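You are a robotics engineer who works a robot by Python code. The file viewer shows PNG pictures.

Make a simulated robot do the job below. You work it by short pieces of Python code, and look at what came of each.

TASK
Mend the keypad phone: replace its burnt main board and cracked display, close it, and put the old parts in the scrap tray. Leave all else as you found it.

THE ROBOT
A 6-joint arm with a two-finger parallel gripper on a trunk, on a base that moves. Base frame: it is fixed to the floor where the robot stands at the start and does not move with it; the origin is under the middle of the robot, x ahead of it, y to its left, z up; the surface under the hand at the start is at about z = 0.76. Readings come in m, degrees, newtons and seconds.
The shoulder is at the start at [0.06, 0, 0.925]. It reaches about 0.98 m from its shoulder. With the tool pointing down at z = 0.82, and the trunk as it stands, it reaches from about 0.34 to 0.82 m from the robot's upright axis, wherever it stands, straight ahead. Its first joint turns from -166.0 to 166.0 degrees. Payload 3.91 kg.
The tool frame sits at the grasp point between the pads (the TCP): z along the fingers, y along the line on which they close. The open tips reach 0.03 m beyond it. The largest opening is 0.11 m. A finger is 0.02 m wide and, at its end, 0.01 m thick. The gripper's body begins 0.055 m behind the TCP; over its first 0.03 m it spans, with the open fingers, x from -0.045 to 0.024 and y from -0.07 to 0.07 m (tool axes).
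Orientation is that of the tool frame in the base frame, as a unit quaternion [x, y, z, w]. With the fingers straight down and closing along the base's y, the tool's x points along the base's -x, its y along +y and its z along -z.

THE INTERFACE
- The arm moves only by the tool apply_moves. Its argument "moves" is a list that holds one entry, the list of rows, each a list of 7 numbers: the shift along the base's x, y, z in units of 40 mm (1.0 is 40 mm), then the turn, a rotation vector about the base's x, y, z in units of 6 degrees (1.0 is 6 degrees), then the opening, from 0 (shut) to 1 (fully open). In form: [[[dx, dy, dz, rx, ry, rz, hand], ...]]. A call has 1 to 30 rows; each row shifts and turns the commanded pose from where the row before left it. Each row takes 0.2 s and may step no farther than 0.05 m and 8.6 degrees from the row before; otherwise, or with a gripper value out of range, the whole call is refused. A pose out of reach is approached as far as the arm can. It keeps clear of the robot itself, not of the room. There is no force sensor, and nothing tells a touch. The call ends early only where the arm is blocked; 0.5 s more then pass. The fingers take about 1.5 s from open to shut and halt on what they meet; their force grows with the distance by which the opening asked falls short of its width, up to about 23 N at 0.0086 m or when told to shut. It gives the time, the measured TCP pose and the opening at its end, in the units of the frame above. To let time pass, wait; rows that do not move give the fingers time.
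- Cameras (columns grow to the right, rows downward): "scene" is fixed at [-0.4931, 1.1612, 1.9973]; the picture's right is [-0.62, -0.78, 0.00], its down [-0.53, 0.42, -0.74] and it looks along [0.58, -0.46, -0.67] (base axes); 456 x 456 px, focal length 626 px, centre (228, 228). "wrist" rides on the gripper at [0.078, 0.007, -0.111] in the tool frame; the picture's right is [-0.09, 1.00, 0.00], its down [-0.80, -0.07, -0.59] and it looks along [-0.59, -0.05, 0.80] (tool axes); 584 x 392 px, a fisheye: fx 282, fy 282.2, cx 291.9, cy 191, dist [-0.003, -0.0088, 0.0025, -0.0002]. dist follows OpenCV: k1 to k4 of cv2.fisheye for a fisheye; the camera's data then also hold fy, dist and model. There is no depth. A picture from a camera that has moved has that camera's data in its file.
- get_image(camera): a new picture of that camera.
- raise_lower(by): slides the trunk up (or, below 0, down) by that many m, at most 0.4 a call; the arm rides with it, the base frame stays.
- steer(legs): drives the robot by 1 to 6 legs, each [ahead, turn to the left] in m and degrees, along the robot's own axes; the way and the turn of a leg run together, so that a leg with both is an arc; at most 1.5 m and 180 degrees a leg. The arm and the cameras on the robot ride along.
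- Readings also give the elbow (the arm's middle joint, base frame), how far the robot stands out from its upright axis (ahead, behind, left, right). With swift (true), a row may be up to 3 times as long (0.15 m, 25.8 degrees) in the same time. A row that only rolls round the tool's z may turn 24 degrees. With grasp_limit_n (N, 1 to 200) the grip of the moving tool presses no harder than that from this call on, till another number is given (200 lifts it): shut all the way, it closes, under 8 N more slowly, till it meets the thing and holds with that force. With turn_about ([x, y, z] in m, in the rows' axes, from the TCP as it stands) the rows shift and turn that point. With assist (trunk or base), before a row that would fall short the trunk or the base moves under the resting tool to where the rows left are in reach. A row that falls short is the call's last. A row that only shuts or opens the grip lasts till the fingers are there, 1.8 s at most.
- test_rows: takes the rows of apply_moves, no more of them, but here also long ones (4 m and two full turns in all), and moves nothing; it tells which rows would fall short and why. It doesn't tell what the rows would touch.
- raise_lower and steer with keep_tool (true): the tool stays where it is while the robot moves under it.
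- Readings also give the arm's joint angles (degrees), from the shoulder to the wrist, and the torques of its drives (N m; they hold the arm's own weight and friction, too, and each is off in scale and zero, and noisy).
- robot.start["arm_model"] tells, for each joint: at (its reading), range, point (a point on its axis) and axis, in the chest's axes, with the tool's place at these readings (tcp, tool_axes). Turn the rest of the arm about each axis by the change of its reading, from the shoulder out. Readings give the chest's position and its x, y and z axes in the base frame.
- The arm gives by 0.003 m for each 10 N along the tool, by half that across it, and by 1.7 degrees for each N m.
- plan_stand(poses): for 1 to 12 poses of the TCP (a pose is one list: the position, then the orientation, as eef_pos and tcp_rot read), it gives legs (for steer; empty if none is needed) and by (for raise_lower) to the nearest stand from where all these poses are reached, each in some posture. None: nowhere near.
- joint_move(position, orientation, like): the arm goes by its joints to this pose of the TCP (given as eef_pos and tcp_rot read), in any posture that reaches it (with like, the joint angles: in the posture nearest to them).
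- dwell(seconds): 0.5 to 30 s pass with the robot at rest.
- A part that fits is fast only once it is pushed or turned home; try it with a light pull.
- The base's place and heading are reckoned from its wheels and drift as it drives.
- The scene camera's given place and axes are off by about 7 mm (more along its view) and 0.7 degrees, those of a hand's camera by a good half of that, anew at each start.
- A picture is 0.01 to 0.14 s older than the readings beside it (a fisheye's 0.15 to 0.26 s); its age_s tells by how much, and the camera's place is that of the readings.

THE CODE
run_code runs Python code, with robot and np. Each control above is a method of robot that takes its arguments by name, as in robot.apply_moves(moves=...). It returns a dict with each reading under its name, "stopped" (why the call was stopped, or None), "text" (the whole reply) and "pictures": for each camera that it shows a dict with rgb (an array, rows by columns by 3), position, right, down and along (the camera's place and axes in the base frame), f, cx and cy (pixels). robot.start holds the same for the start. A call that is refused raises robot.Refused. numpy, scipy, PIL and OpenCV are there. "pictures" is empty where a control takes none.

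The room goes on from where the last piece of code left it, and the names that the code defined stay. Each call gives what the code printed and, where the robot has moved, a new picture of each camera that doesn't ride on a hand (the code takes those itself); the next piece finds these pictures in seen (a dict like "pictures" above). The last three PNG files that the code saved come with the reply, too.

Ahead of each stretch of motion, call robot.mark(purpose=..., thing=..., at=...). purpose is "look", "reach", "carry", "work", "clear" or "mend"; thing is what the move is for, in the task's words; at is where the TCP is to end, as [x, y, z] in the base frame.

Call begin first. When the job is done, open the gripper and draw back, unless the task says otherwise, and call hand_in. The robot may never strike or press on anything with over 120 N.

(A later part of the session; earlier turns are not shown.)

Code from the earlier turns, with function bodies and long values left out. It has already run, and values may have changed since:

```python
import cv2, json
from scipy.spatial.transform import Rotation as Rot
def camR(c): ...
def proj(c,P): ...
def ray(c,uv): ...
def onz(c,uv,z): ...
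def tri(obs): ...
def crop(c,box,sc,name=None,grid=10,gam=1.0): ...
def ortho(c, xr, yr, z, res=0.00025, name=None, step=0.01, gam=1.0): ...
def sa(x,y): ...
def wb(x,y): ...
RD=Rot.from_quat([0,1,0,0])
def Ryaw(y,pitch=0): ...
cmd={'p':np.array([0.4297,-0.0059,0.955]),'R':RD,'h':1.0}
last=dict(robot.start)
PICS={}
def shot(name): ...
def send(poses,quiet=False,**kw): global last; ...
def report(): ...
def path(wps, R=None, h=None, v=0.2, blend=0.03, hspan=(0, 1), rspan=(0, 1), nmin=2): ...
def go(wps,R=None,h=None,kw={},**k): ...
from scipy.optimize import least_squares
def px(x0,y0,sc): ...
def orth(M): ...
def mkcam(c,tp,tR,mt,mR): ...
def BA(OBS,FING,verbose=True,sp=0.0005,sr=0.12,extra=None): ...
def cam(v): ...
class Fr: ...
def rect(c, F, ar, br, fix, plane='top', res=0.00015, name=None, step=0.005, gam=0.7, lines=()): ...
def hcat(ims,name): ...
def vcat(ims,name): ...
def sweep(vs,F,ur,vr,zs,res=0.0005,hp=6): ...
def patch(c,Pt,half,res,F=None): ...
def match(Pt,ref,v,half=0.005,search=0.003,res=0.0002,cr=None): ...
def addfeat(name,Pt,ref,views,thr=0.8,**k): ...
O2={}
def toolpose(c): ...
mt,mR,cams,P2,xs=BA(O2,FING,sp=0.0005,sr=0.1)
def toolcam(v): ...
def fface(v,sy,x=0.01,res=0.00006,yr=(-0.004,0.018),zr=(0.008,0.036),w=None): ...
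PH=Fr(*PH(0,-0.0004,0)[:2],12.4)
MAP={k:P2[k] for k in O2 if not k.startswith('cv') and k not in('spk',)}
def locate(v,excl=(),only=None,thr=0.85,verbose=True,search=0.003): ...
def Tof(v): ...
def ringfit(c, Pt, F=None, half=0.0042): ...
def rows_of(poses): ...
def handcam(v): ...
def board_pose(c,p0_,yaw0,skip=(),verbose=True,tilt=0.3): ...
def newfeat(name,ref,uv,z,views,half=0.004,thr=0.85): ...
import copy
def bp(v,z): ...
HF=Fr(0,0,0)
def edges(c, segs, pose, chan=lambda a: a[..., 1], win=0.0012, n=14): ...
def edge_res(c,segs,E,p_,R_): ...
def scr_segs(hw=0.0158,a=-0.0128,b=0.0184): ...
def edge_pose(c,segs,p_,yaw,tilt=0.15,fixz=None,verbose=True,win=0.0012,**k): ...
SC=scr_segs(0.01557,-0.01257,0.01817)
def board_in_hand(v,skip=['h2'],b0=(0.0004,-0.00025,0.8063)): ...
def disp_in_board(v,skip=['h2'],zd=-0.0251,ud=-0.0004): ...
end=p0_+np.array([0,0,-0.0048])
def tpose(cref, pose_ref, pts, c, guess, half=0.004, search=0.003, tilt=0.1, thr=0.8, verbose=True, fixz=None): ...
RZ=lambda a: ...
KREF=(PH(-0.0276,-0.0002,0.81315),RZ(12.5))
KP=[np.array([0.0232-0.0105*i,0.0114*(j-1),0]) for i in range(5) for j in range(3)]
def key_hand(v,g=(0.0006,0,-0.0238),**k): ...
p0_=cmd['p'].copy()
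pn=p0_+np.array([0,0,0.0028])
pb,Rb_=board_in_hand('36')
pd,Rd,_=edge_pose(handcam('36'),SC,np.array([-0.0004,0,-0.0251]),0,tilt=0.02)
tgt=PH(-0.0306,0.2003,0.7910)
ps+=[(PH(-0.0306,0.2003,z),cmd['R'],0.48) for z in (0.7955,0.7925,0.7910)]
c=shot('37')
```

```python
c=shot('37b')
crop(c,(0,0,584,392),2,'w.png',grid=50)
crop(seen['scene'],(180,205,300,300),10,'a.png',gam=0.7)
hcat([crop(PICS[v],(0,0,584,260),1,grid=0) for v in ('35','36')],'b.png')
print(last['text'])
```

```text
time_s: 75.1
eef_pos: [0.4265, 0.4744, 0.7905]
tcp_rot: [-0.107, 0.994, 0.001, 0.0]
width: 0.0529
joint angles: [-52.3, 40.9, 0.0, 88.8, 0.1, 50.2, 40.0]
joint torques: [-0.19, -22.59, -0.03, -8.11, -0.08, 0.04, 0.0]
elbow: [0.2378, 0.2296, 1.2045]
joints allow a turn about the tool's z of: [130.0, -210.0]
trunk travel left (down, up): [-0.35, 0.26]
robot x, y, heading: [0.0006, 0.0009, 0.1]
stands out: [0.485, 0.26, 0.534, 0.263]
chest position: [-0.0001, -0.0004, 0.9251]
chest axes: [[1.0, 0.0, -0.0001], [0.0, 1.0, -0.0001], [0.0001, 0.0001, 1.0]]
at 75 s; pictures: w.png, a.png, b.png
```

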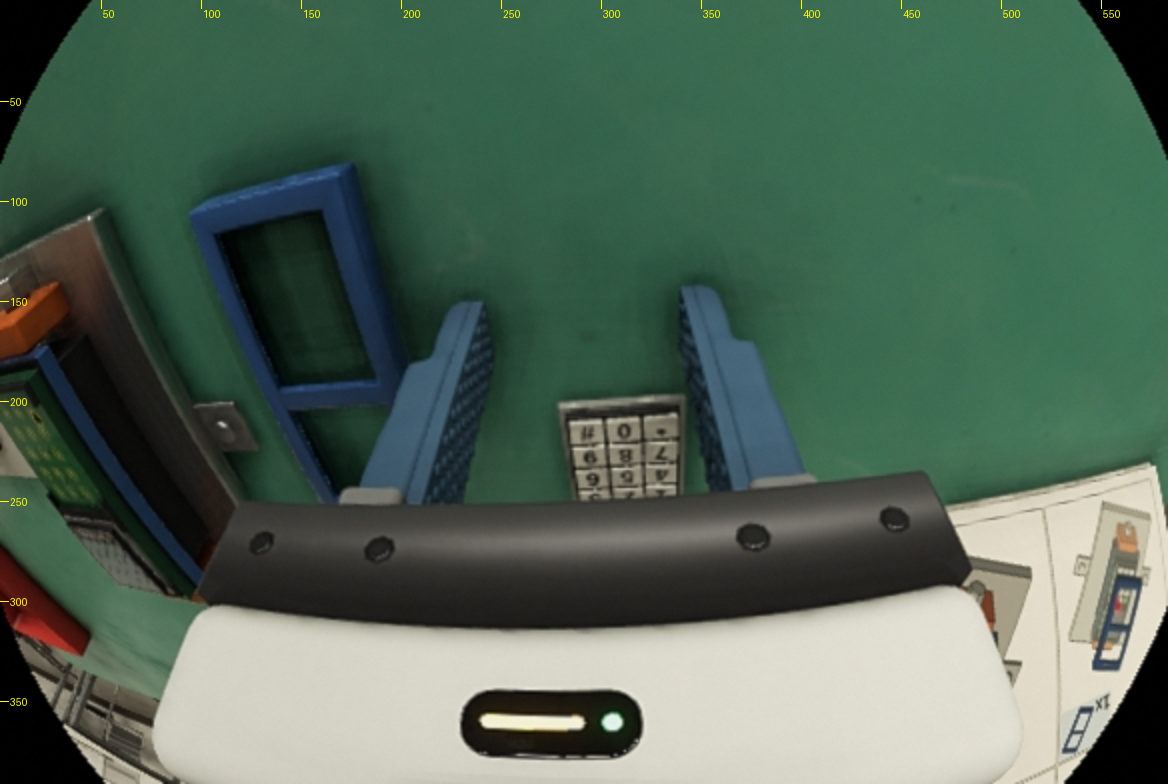

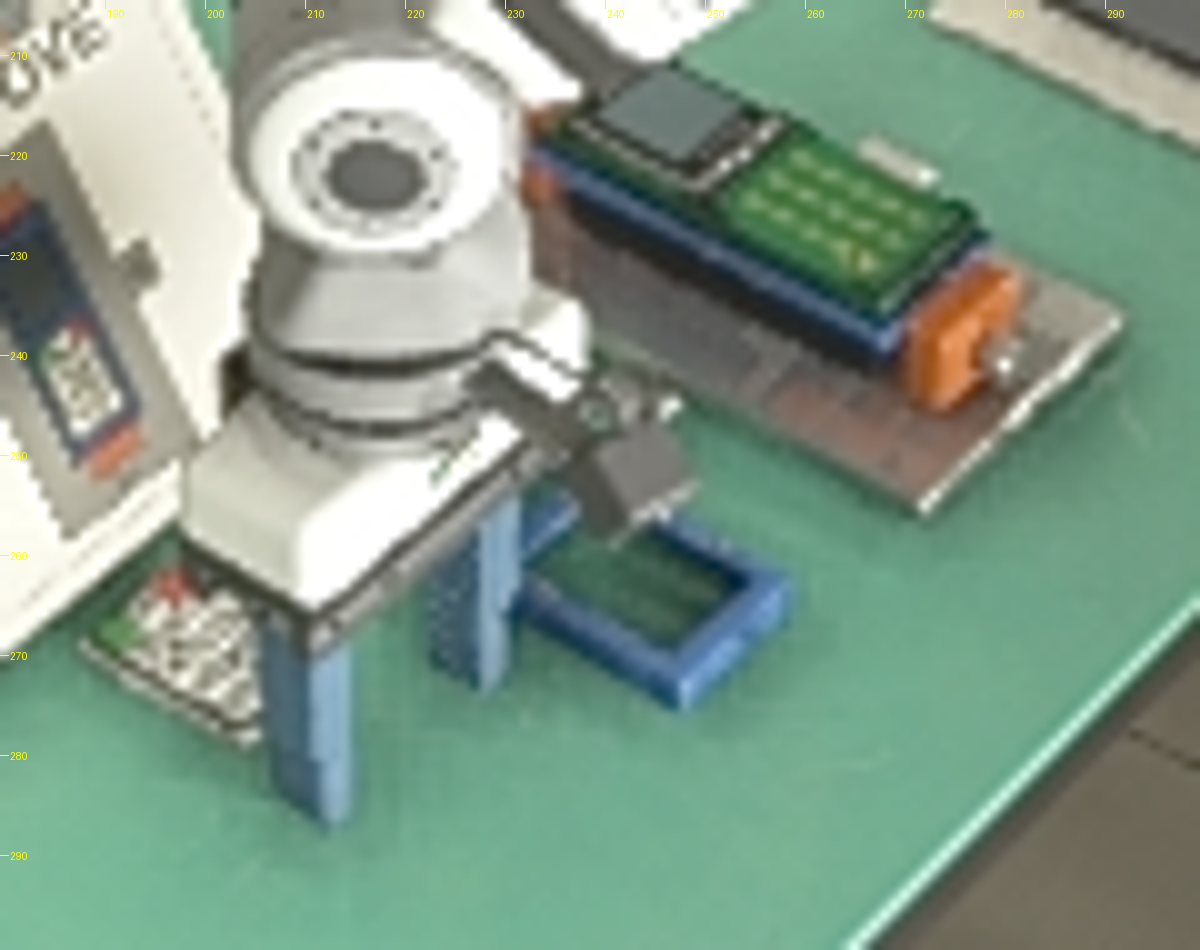

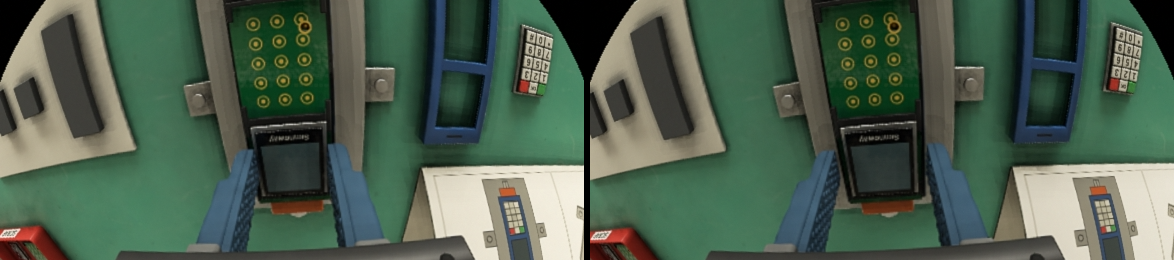

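```python
c37=handcam('37b')
for n,uv in dict(zero=(624/2-.5,431/2-.5),hash=(586/2-.5,433/2-.5),star=(661/2-.5,428/2-.5),eight=(626/2-.5,456/2-.5)).items(): print(n,(onz(c37,uv,-0.024)*1000).round(1))
z0=onz(c37,(624/2-.5,431/2-.5),-0.024)
KPn=[m for m in KP if m[0]<0.004]
pk,Rk=tpose(cam('7b'),KREF,KPn,c37,(z0+np.array([0.0205,0,0]),RZ(0)),thr=0.65,search=0.004)
for k in list(MAP):
    if k.startswith('key'): del MAP[k]
locate('11b'); locate('37b')
hcat([rect(cam(v),PH,(-0.1,0.09),(0.06,0.29),0.768,res=0.0003,step=0.02) for v in ('11b','37b')],'a.png')
```

```text
zero [ 37.1   9.6 -24. ]
hash [ 37.   -2.4 -24. ]
star [ 36.9  21.3 -24. ]
eight [ 48.2   9.7 -24. ]
9 pos [ 56.39   9.56 -22.87] rot [-0.02  0.01  0.54] med px 0.07
11b n 5 inl 3 med 0.29 TCP in PH [-30.2  198.21 792.25] +- [0.26 0.32 0.7 ] minus cmd [-0.2  -1.79  0.65] rot [0.04 0.18 0.24]
37b n 7 inl 6 med 0.38 TCP in PH [-30.02 200.21 791.45] +- [0.14 0.09 0.21] minus cmd [ 0.58 -0.09  0.45] rot [ 0.47  0.07 -0.02]
at 75 s; pictures: a.png
```

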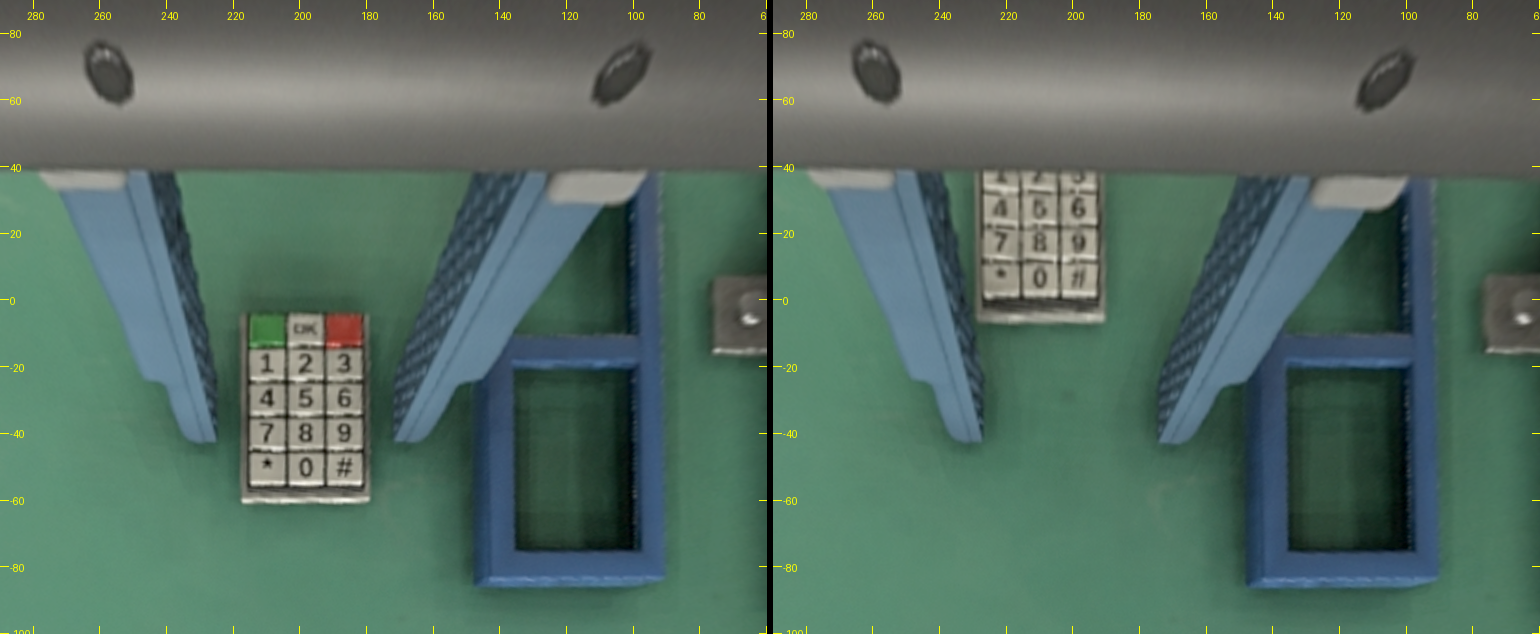

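```python
Rk_=Ryaw(12.7)
e=cmd['p']+PH.R@np.array([0.0563,0.0096,0.0004])
robot.mark(purpose='mend',thing='keypad, which has slid ahead on the table',at=e.tolist())
ps=path([cmd['p']+PH.R@np.array([0.012,0.006,0.016]),e+np.array([0,0,0.016]),e+np.array([0,0,0.004])],R=Rk_,v=0.1,blend=0.015)
ps+=[(e+np.array([0,0,z]),Rk_,0.48) for z in (0.0013,0)]
send(ps)
c=shot('38'); crop(c,(0,0,584,392),2,'w.png',grid=50)
key_hand('38',g=(0.0003,0,-0.0238))
```

```text
t 76.7 pos [0.4798, 0.4966, 0.7913] err mm [ 1.1  2.4 -0.1] rot err [0.1  0.13 0.04] w 0.0529 tq [-0.02, -25.25, -0.15, -8.66, -0.05, 0.06, -0.02] stopped None
15 pos [  0.33  -0.79 -24.7 ] rot [-0.03 -0.02 -0.06] med px 0.11
at 77 s; pictures: scene, w.png
```

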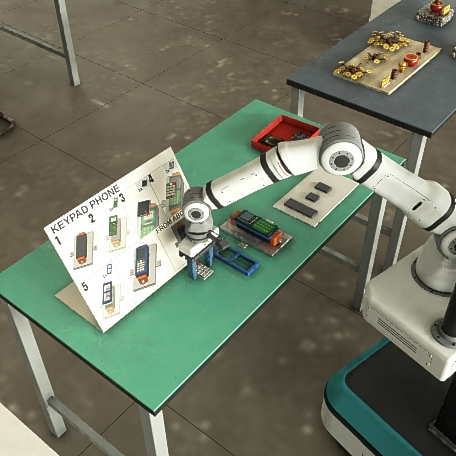

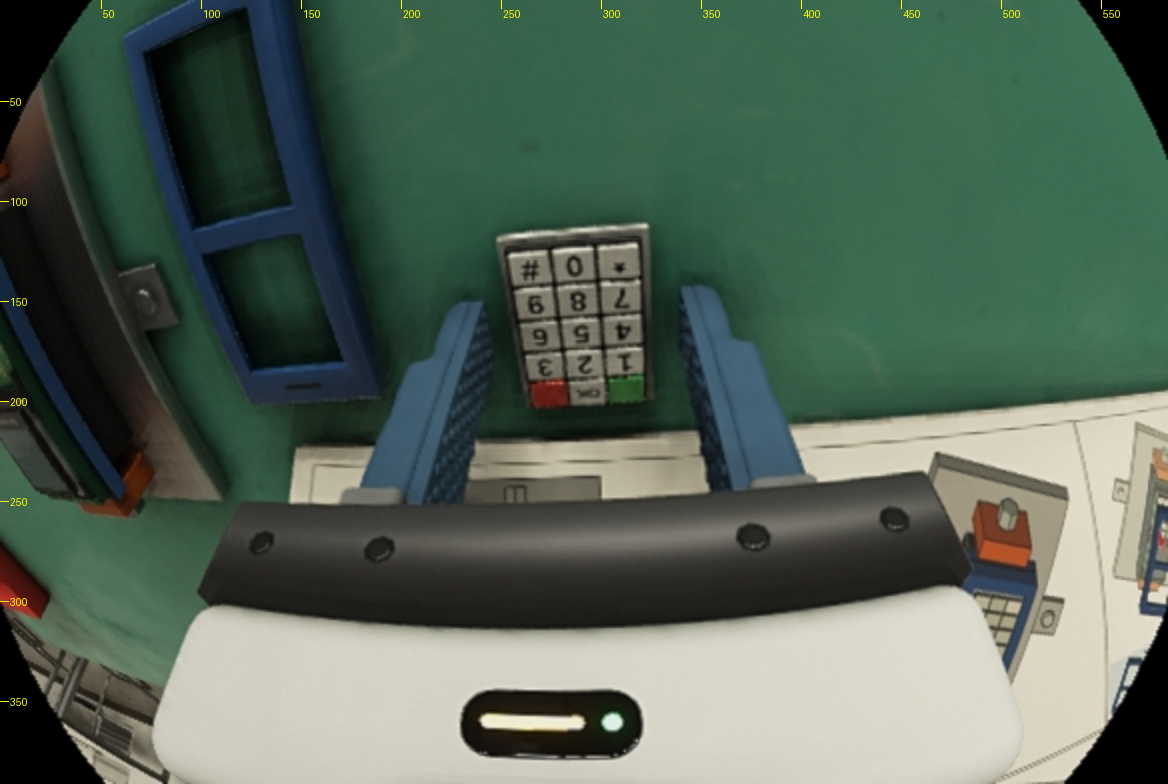

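```python
g=cmd['p']+PH.R@np.array([0,-0.0006,-0.0008])
robot.mark(purpose='reach',thing='keypad',at=g.tolist())
send([(g,cmd['R'],0.46),(g,cmd['R'],0.45),(g,cmd['R'],0.0)],grasp_limit_n=18)
c=shot('39'); key_hand('39',g=(0.0003,0,-0.0238))
hcat([crop(PICS[v],(220,90,360,220),5,gam=0.55,grid=20) for v in ('11','39')],'a.png')
```

```text
t 78.1 pos [0.48, 0.4959, 0.7907] err mm [1.2 2.3 0.1] rot err [0.1  0.13 0.04] w 0.0394 tq [-0.07, -25.59, 0.01, -8.25, -0.07, 0.07, -0.04] stopped None
14 pos [  0.51  -0.03 -23.15] rot [-0.02 -0.02 -0.08] med px 0.17
at 78 s; pictures: scene, a.png
```

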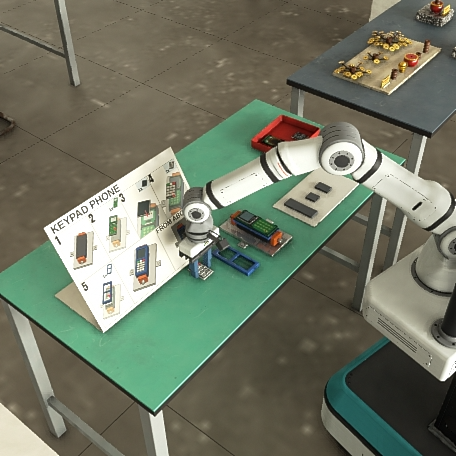

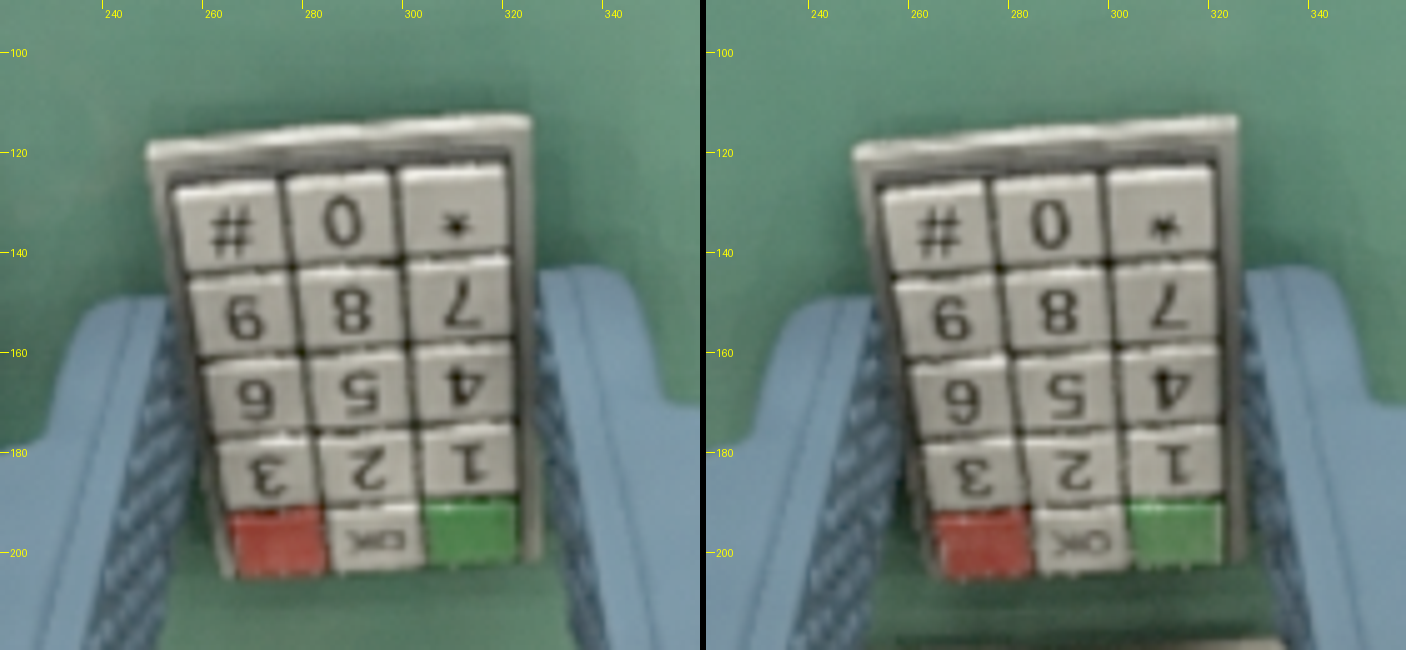

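```python
for v in ('29','34','36'):
    p_,R_=PICS[v]['T']; Rh=R_*RD.inv(); pb,Rb_=board_in_hand(v,skip=['h2'] if v!='29' else []); print(v,'board',(PH.inv(p_+Rh.apply(pb))*1000).round(2),np.degrees((Rh*Rb_).as_rotvec()).round(2))
tgt=PH(-0.0272,-0.0003,0.8398)
Rb=Ryaw(12.5)
robot.mark(purpose='carry',thing='keypad to its pocket',at=tgt.tolist())
ps=path([cmd['p']+PH.R@np.array([-0.008,0,0.058]),PH(-0.0272,-0.0003,0.868),PH(-0.0272,-0.0003,0.8465)],R=Rb,v=0.15,blend=0.035)
ps+=[(PH(-0.0272,-0.0003,z),Rb,0.0) for z in (0.8425,0.8406,0.8398)]
send(ps)
c=shot('40'); T=locate('40'); pk,Rk=key_hand('40',g=(0.0005,0,-0.0232))
def key_world(v,pk,Rk):
    p_,R_=PICS[v]['T']; Rh=R_*RD.inv(); q=PH.inv(p_+Rh.apply(pk)); print(v,'keypad in PH',(q*1000).round(2),np.degrees((Rh*Rk).as_rotvec()).round(2)); return q
key_world('40',pk,Rk); key_world('9',*key_hand('9',verbose=False))
hcat([crop(PICS[v],(200,40,380,250),4,gam=0.6,grid=20) for v in ('9','40')],'a.png')
```

```text
29 board [ 5.8000e-01 -2.2000e-01  8.0621e+02] [ 0.19 -0.12 12.6 ]
34 board [ 2.8000e-01 -2.7000e-01  8.0647e+02] [ 0.21  0.2  12.55]
36 board [ 3.4000e-01 -1.1000e-01  8.0625e+02] [ 0.38  0.14 12.39]
t 81.6 pos [0.473, 0.2777, 0.8388] err mm [ 0.8  0.1 -1. ] rot err [0.11 0.01 0.24] w 0.0394 tq [-0.14, -18.77, 0.0, -7.37, 0.02, 0.06, -0.03] stopped None
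40 n 31 inl 26 med 0.16 TCP in PH [-2.6230e+01 -2.2000e-01  8.3995e+02] +- [0.06 0.06 0.06] minus cmd [0.97 0.08 0.15] rot [0.13 0.12 0.26]
13 pos [  0.52  -0.03 -23.1 ] rot [-0.03 -0.02 -0.07] med px 0.17
40 keypad in PH [-2.5760e+01 -2.0000e-01  8.1685e+02] [ 0.09  0.1  12.59]
9 keypad in PH [-2.7940e+01 -7.1000e-01  8.1378e+02] [-0.02  0.07 12.7 ]
at 82 s; pictures: scene, a.png
```

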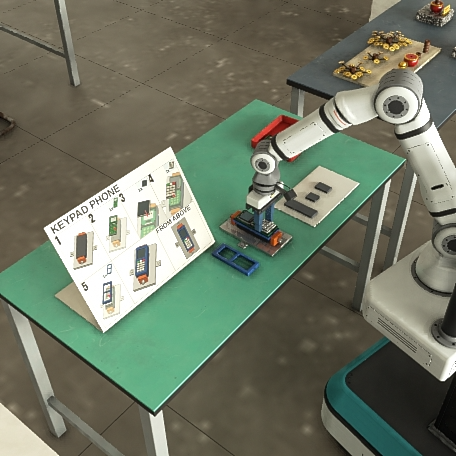

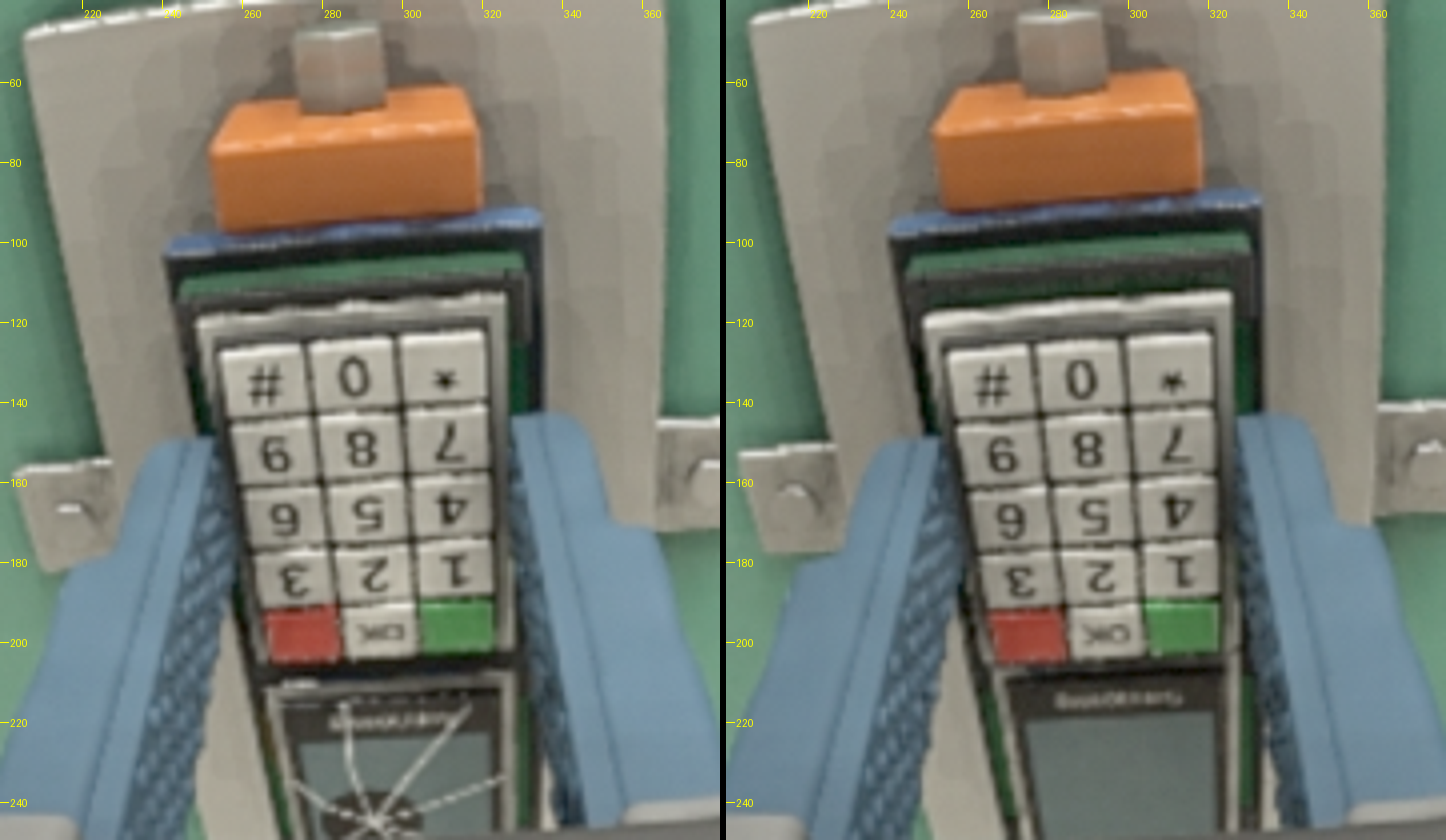

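```python
p1=cmd['p']+PH.R@np.array([-0.0013,0,-0.0004]); p2_=p1+np.array([0,0,-0.0007])
robot.mark(purpose='carry',thing='keypad into its pocket',at=p2_.tolist())
send([(p1,cmd['R'],0),(p2_,cmd['R'],0)])
c=shot('41'); T=locate('41'); pk,Rk=key_hand('41',g=(0.0005,0,-0.0232)); q=key_world('41',pk,Rk)
```

```text
t 82.3 pos [0.4716, 0.2789, 0.8394] err mm [0.7 1.6 0.7] rot err [0.11 0.01 0.24] w 0.0394 tq [-0.63, -17.17, -0.06, -7.38, -0.16, -0.03, 0.04] stopped None
41 n 31 inl 29 med 0.17 TCP in PH [-2.7560e+01  2.6000e-01  8.3948e+02] +- [0.07 0.05 0.07] minus cmd [0.94 0.56 0.78] rot [0.13 0.08 0.23]
15 pos [ 5.500e-01 -1.000e-02 -2.313e+01] rot [-0.02 -0.03 -0.01] med px 0.19
41 keypad in PH [-2.7050e+01  3.0000e-01  8.1634e+02] [ 0.1   0.06 12.62]
at 82 s; pictures: scene
```

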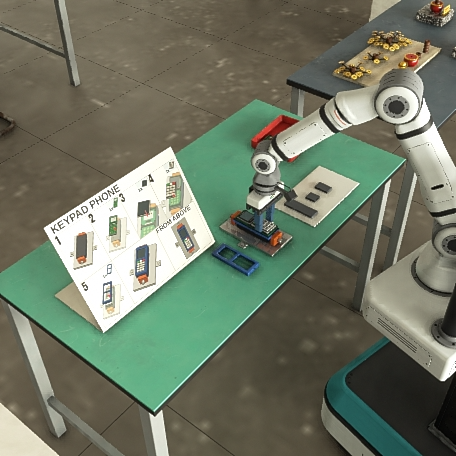

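```python
p0_=cmd['p']+PH.R@np.array([-0.00015,-0.0005,0])
end=p0_+np.array([0,0,-0.0045])
robot.mark(purpose='work',thing='press the keypad home',at=end.tolist())
send([(p0_+np.array([0,0,-z]),cmd['R'],0) for z in (0.0004,0.0014,0.0025,0.0036,0.0045)])
c=shot('42'); T=locate('42'); pk,Rk=key_hand('42',g=(0.0005,0,-0.0232),tilt=1); q=key_world('42',pk,Rk)
hcat([crop(PICS[v],(220,70,360,240),5,gam=0.55,grid=20) for v in ('9','42')],'a.png')
```

```text
t 83.4 pos [0.4716, 0.2785, 0.8368] err mm [0.7 1.7 2.6] rot err [0.1  0.13 0.24] w 0.0394 tq [0.23, -14.81, -0.04, -5.95, 0.06, -0.11, -0.06] stopped None
42 n 30 inl 29 med 0.16 TCP in PH [-2.8420e+01 -3.4000e-01  8.3668e+02] +- [0.07 0.05 0.06] minus cmd [0.23 0.46 2.48] rot [0.14 0.12 0.23]
15 pos [  0.72  -0.03 -23.23] rot [-0.18 -0.23 -0.03] med px 0.11
42 keypad in PH [-2.7750e+01 -3.1000e-01  8.1344e+02] [-0.03 -0.11 12.6 ]
at 83 s; pictures: scene, a.png
```

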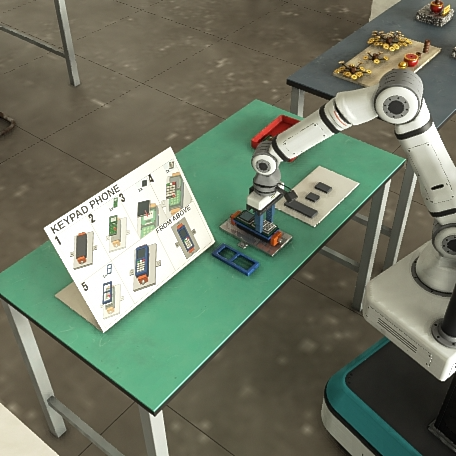

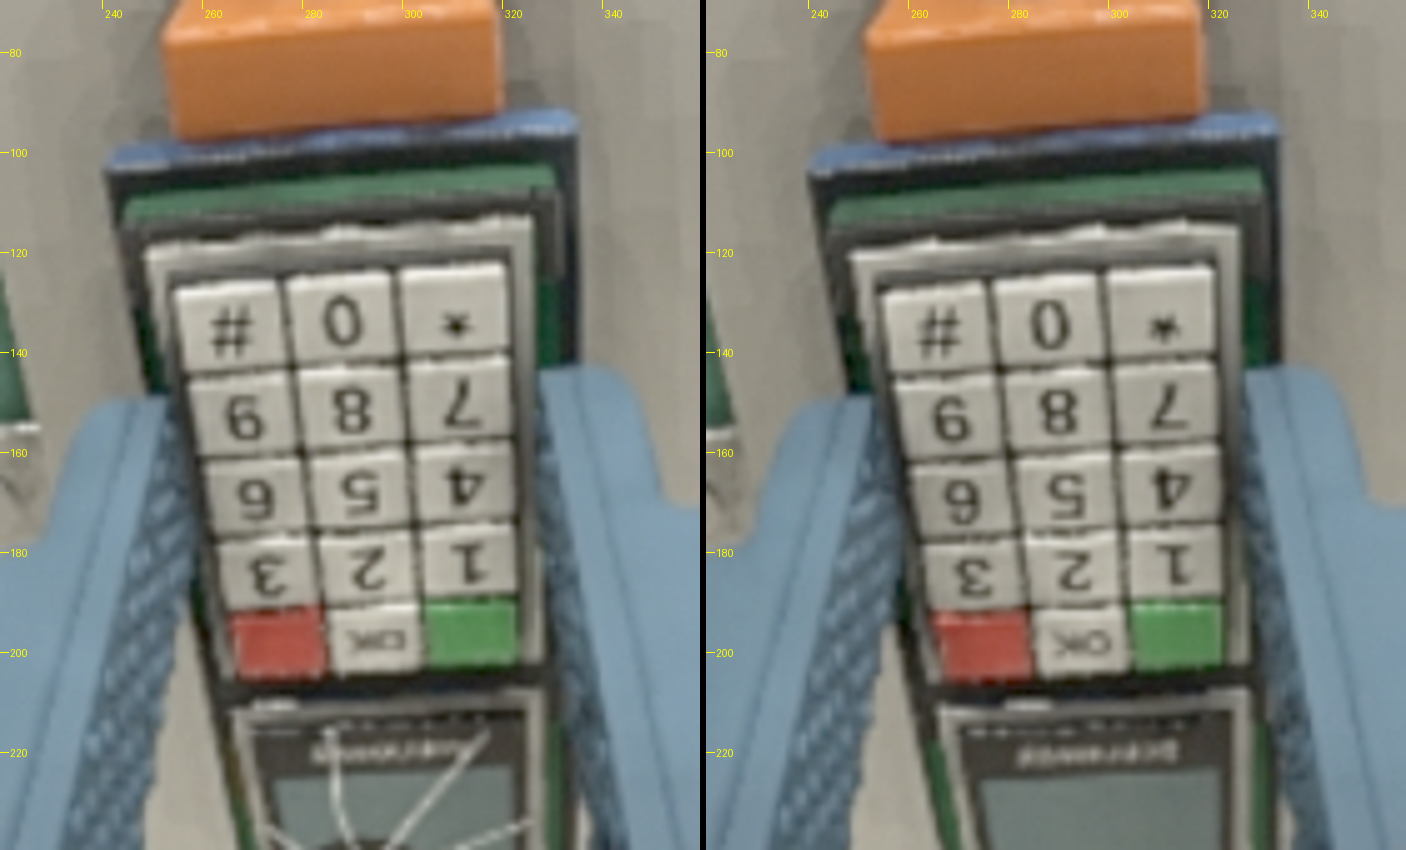

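```python
robot.mark(purpose='clear',thing='keypad',at=PH(-0.027,0,0.865).tolist())
pn=cmd['p']+np.array([0,0,0.003])
send([(pn,cmd['R'],0),(pn,cmd['R'],0.48)],quiet=True)
c=shot('43'); T=locate('43'); pk,Rk=key_hand('43',g=(0.0005,0,-0.0234),tilt=1); q=key_world('43',pk,Rk)
pc=PH.inv(PICS['5']['T'][0]); print(pc)
tgt=PH(pc[0],pc[1],0.822)
robot.mark(purpose='reach',thing='front cover',at=PH(pc[0],pc[1],0.7925).tolist())
go([pn+np.array([0,0,0.032]),PH(pc[0],pc[1],0.866),tgt],R=Ryaw(12.3),h=0.62,v=0.16,blend=0.03,hspan=(0.2,0.7))
c=shot('44'); crop(c,(0,0,584,392),2,'w.png',grid=50)
CREF=(np.array([0,0,-0.0211]),RZ(0))
hcat([rect(handcam(v),HF,(-0.07,0.07),(-0.032,0.032),z,res=0.00015,gam=0.6) for v,z in (('3',-0.0211),('5',-0.0211),('44',-0.0506))],'a.png')
```

```text
43 n 27 inl 25 med 0.13 TCP in PH [-2.8460e+01 -4.7000e-01  8.3729e+02] +- [0.06 0.05 0.06] minus cmd [0.19 0.33 0.09] rot [0.16 0.17 0.24]
14 pos [ 6.700e-01  2.000e-02 -2.365e+01] rot [ 0.12 -0.34 -0.09] med px 0.16
43 keypad in PH [-2.7860e+01 -3.7000e-01  8.1364e+02] [ 0.3  -0.13 12.55]
[-0.02090712  0.12159984  0.79270674]
t 86.3 pos [0.4519, 0.3999, 0.8213] err mm [-0.3  1.9 -0.7] rot err [ 0.14 -0.22 -0.13] w 0.0683 tq [-0.11, -21.8, -0.02, -7.85, 0.0, 0.06, -0.04] stopped None
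at 86 s; pictures: scene, w.png, a.png
```

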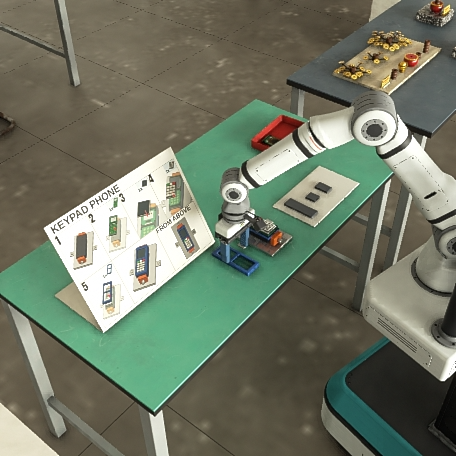

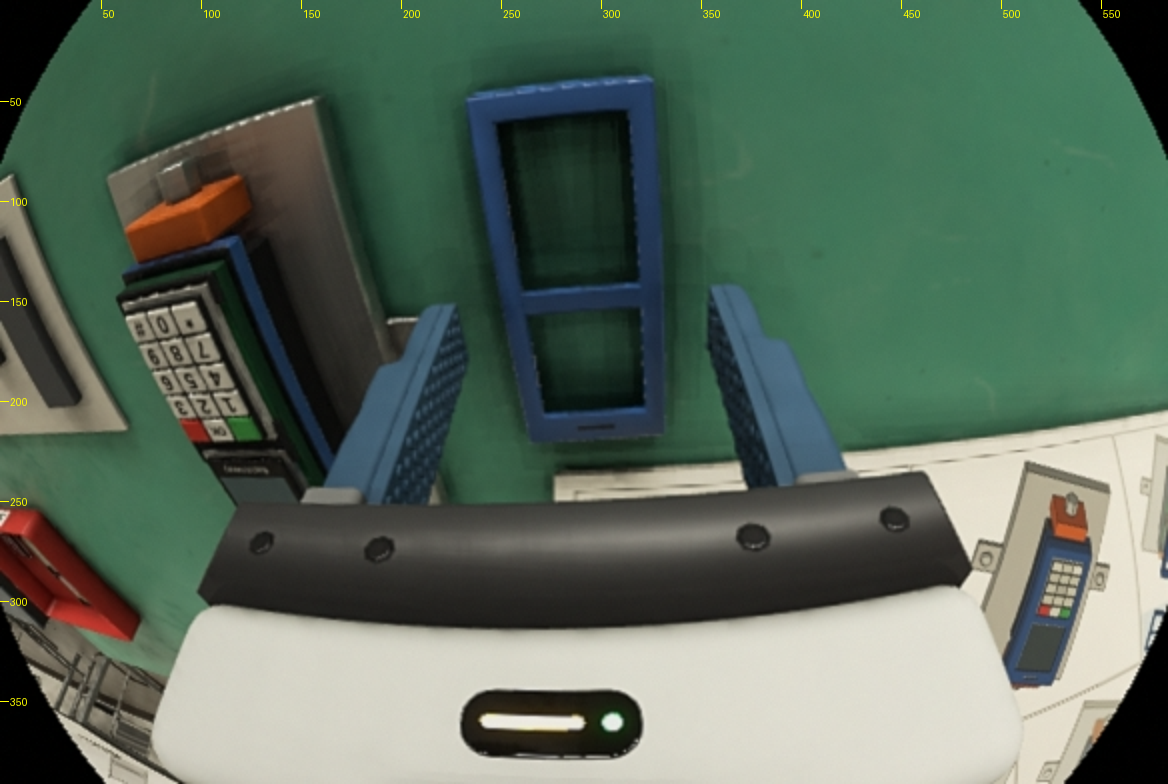

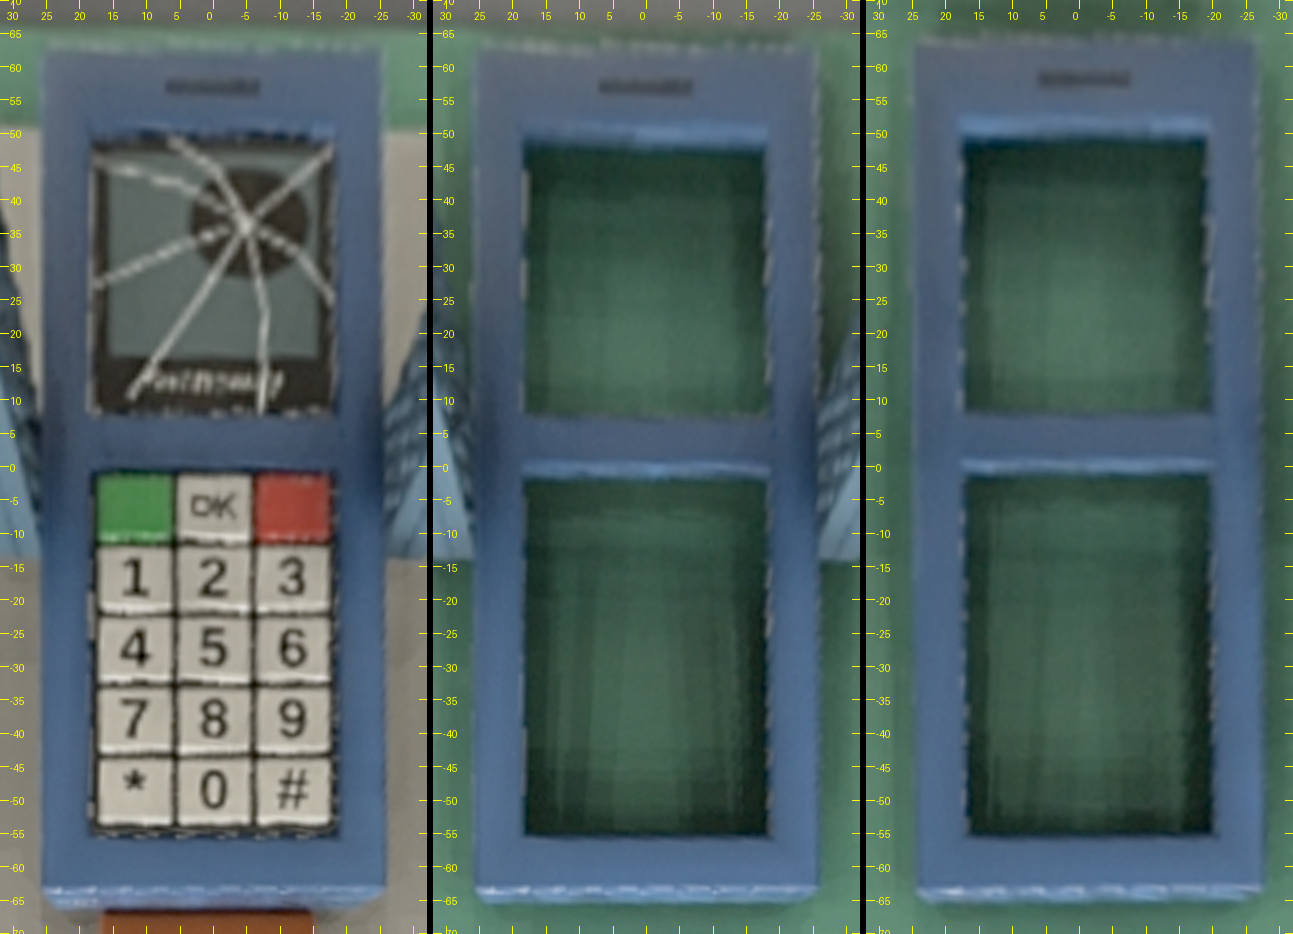

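```python
CP=[np.array([a,b,0])/1000 for a,b in [(57,5),(57,-5),(50,17),(50,-17),(4,18),(4,-18),(7,17),(7,-17),(0,17),(0,-17),(-55,18),(-55,-18),(-62,24),(-62,-24),(62,23),(62,-23)]]
def cover_hand(v,g,ref='5',pts=CP,**k): return tpose(handcam(ref),CREF,pts,handcam(v),(np.array(g),RZ(0)),**k)
c=shot('44b')
pcv,Rcv=cover_hand('44b',(0.0003,-0.0013,-0.0503)); cover_hand('5b',(0,0,-0.0211)); cover_hand('4',(0,0,-0.0211),thr=0.7); cover_hand('3',(0,0,-0.0211),thr=0.7)
locate('44b')
vcat([rect(cam(v),PH,(0.792,0.822),(-0.07,0.04),0.0197,'side',gam=0.55,res=0.00008) for v in ('5','44b')],'a.png')
p_,R_=tpose(cam('7b'),KREF,KP,cam('44b'),KREF,thr=0.7,tilt=1); print((PH.inv(p_)*1000).round(2))
p_,R_=tpose(cam('7b'),KREF,KP,cam('5'),KREF,thr=0.7,tilt=1); print((PH.inv(p_)*1000).round(2))
```

```text
12 pos [ -0.17  -1.16 -49.19] rot [-0.06 -0.06  0.41] med px 0.27
16 pos [ 1.000e-02 -1.000e-01 -2.125e+01] rot [-0.06 -0.14  0.1 ] med px 0.24
9 pos [-1.600e-01  2.000e-02 -2.109e+01] rot [ 0.04 -0.1   0.03] med px 0.14
7 pos [ -0.41  -0.36 -20.56] rot [0.04 0.06 0.3 ] med px 0.24
44b n 14 inl 4 med 0.89 TCP in PH [-20.76 122.55 820.5 ] +- [0.07 0.14 0.18] minus cmd [ 0.14  0.95 -1.5 ] rot [-0.   -0.1  -0.21]
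14 pos [471.96 277.37 813.32] rot [ 0.38  0.37 12.84] med px 0.17
[-2.7470e+01 -4.5000e-01  8.1332e+02]
15 pos [471.52 277.78 813.28] rot [ 0.21  0.37 12.8 ] med px 0.11
[-2.7810e+01  4.0000e-02  8.1328e+02]
at 86 s; pictures: a.png
```

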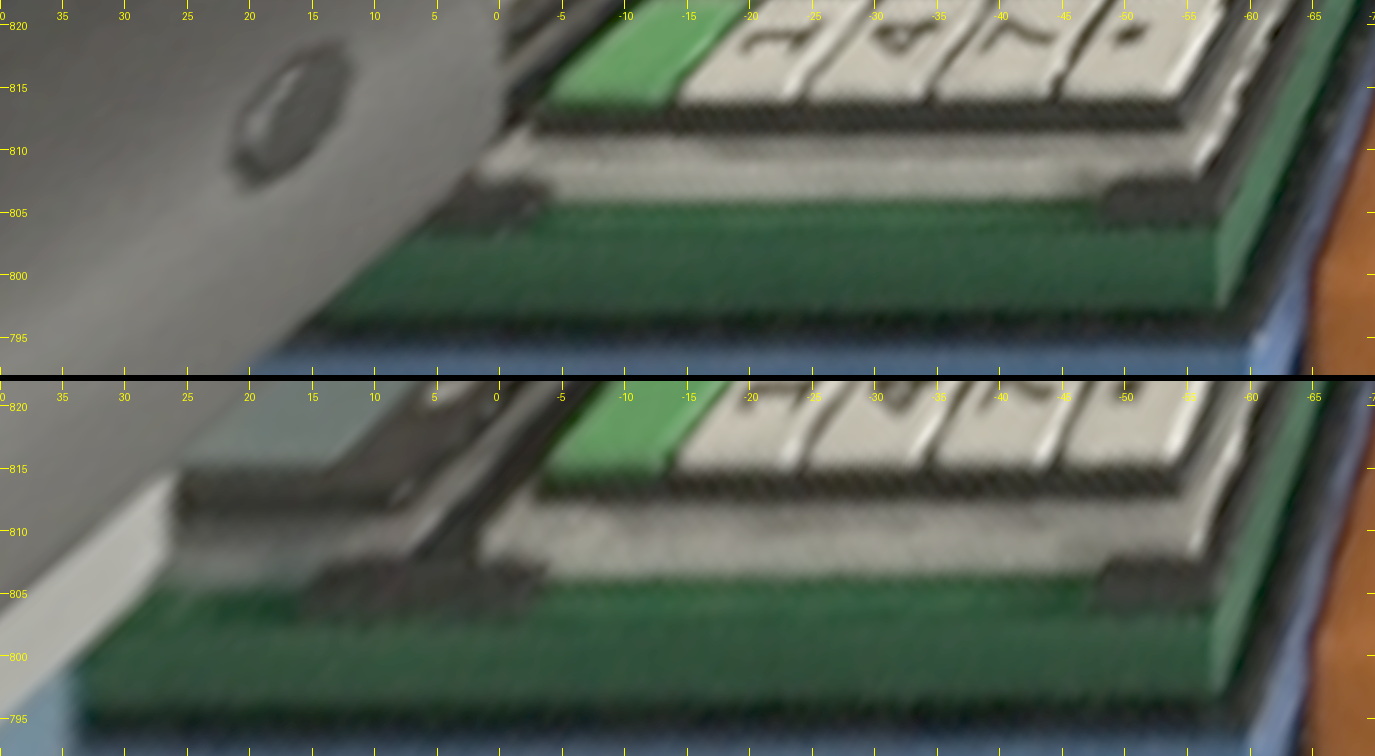

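```python
e=cmd['p']+PH.R@np.array([0,-0.001,0]); e[2]=0.7922
robot.mark(purpose='reach',thing='front cover',at=e.tolist())
Rc_=Ryaw(12.5)
ps=path([e+np.array([0,0,0.004])],R=Rc_,h=0.57,v=0.07)+[(e+np.array([0,0,z]),Rc_,0.56) for z in (0.0013,0)]
send(ps)
c=shot('45'); pcv,Rcv=cover_hand('45',(0,0,-0.0211))
if abs(pcv[1])<0.003 and -0.0235<pcv[2]<-0.020:
    send([(cmd['p'],cmd['R'],0.0)],grasp_limit_n=200)
    c=shot('46'); cover_hand('46',(0,0,-0.0211))
    hcat([crop(PICS[v],(190,20,400,260),3,gam=0.7,grid=20) for v in ('5','46')],'a.png')
```

```text
t 87.9 pos [0.4519, 0.3992, 0.792] err mm [-0.5  2.2 -0.2] rot err [ 0.01 -0.11 -0.1 ] w 0.0612 tq [-0.17, -21.13, -0.01, -7.6, -0.02, 0.03, -0.03] stopped None
16 pos [-6.100e-01  2.000e-02 -2.081e+01] rot [-0.08  0.02  0.07] med px 0.32
t 89.2 pos [0.4533, 0.3977, 0.792] err mm [ 0.9  0.7 -0.2] rot err [ 0.   0.  -0.1] w 0.0514 tq [-0.3, -21.85, -0.07, -7.82, -0.05, 0.2, -0.01] stopped None
16 pos [ -0.83  -0.   -20.13] rot [0.03 0.1  0.08] med px 0.19
at 89 s; pictures: scene, a.png
```

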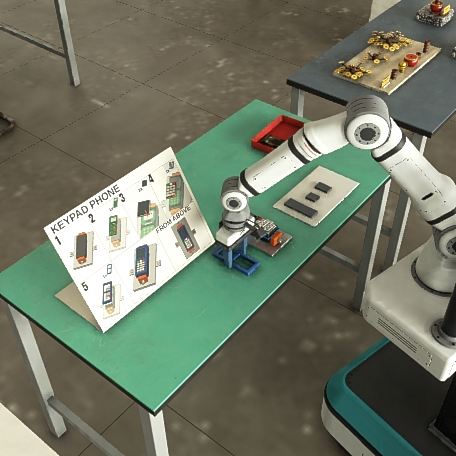

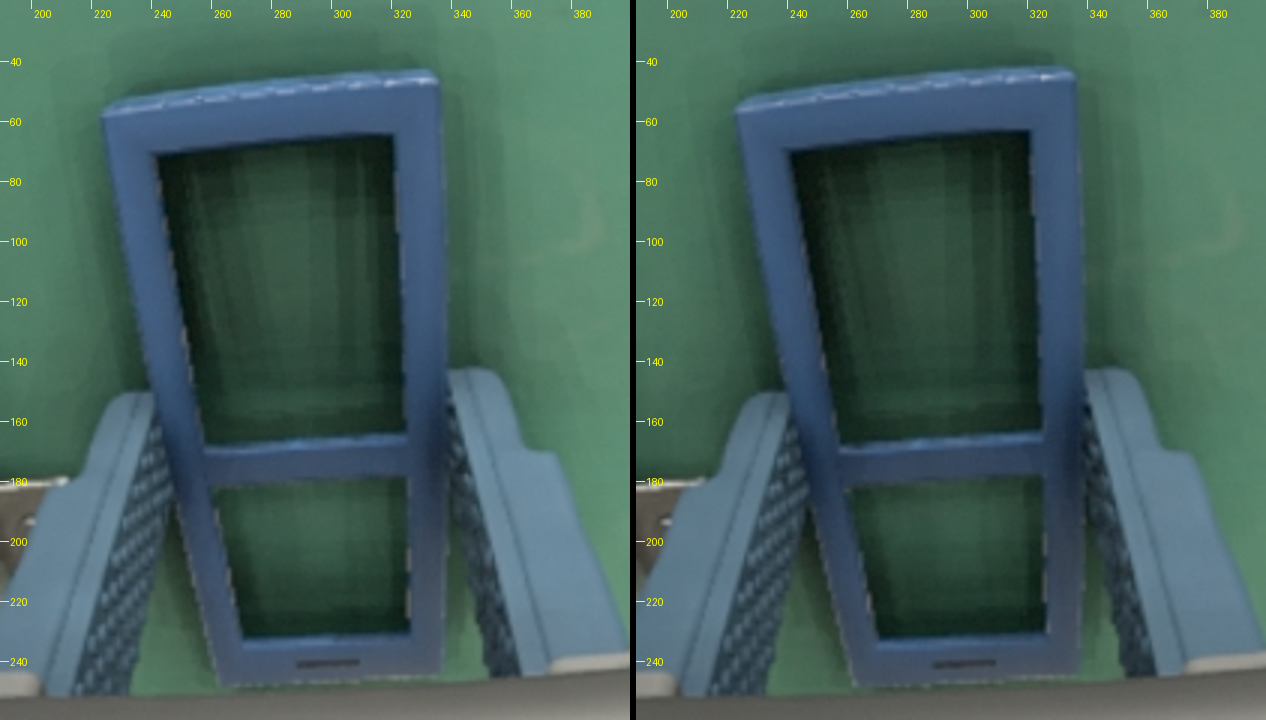

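```python
for k in list(MAP):
    if k.startswith('cov'): del MAP[k]
def cover_world(v,pcv,Rcv):
    p_,R_=PICS[v]['T']; Rh=R_*RD.inv(); q=PH.inv(p_+Rh.apply(pcv)); print(v,'cover in PH',(q*1000).round(2),np.degrees((Rh*Rcv).as_rotvec()).round(2)); return q
cover_world('3',np.array([-0.0002,0,-0.0211]),RZ(0.05))
keep=(cams['3'],PICS['3']['T'],copy.deepcopy(O2)); locate('3',excl=('sN',)); cover_world('3',np.array([-0.0002,0,-0.0211]),RZ(0.05)); cams['3'],PICS['3']['T']=keep[:2]; O2.clear(); O2.update(keep[2])
tgt=PH(0.0008,-0.0003,0.8413)
Rb=Ryaw(12.35)
robot.mark(purpose='carry',thing='front cover on to the phone',at=tgt.tolist())
ps=path([cmd['p']+np.array([0,0,0.07]),PH(0.0008,-0.0003,0.872),PH(0.0008,-0.0003,0.848)],R=Rb,v=0.13,blend=0.03)
ps+=[(PH(0.0008,-0.0003,z),Rb,0.0) for z in (0.844,0.8421,0.8413)]
send(ps)
c=shot('47'); T=locate('47',excl=('sN',)); pcv,Rcv=cover_hand('47',(-0.0008,0,-0.0202),ref='5',thr=0.7); cover_world('47',np.array([-0.00083,0,-0.02013]),RZ(0.08))
hcat([crop(PICS[v],(190,20,400,260),3,gam=0.7,grid=20) for v in ('3','47')],'a.png')
```

```text
3 cover in PH [ 6.8000e-01 -3.0000e-02  8.1114e+02] [-0.07 -0.09 12.51]
3 n 21 inl 18 med 0.17 TCP in PH [ 8.5000e-01 -1.1000e-01  8.3234e+02] +- [0.09 0.07 0.07] minus cmd [ 0.45 -0.32  0.54] rot [-0.04 -0.08  0.07]
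3 cover in PH [ 6.8000e-01 -1.3000e-01  8.1124e+02] [-0.03 -0.09 12.52]
t 92.5 pos [0.5016, 0.2854, 0.8404] err mm [ 2.1  1.8 -0.9] rot err [0.   0.   0.05] w 0.0514 tq [-0.11, -19.05, -0.12, -8.2, -0.03, 0.03, -0.02] stopped None
47 n 20 inl 16 med 0.12 TCP in PH [1.4500e+00 6.6000e-01 8.4136e+02] +- [0.11 0.08 0.07] minus cmd [0.65 0.96 0.06] rot [ 0.04 -0.12  0.02]
11 pos [ -0.81   0.03 -20.22] rot [0.04 0.04 0.09] med px 0.47
47 cover in PH [6.6000e-01 6.7000e-01 8.2122e+02] [ 0.05 -0.11 12.5 ]
at 92 s; pictures: scene, a.png
```

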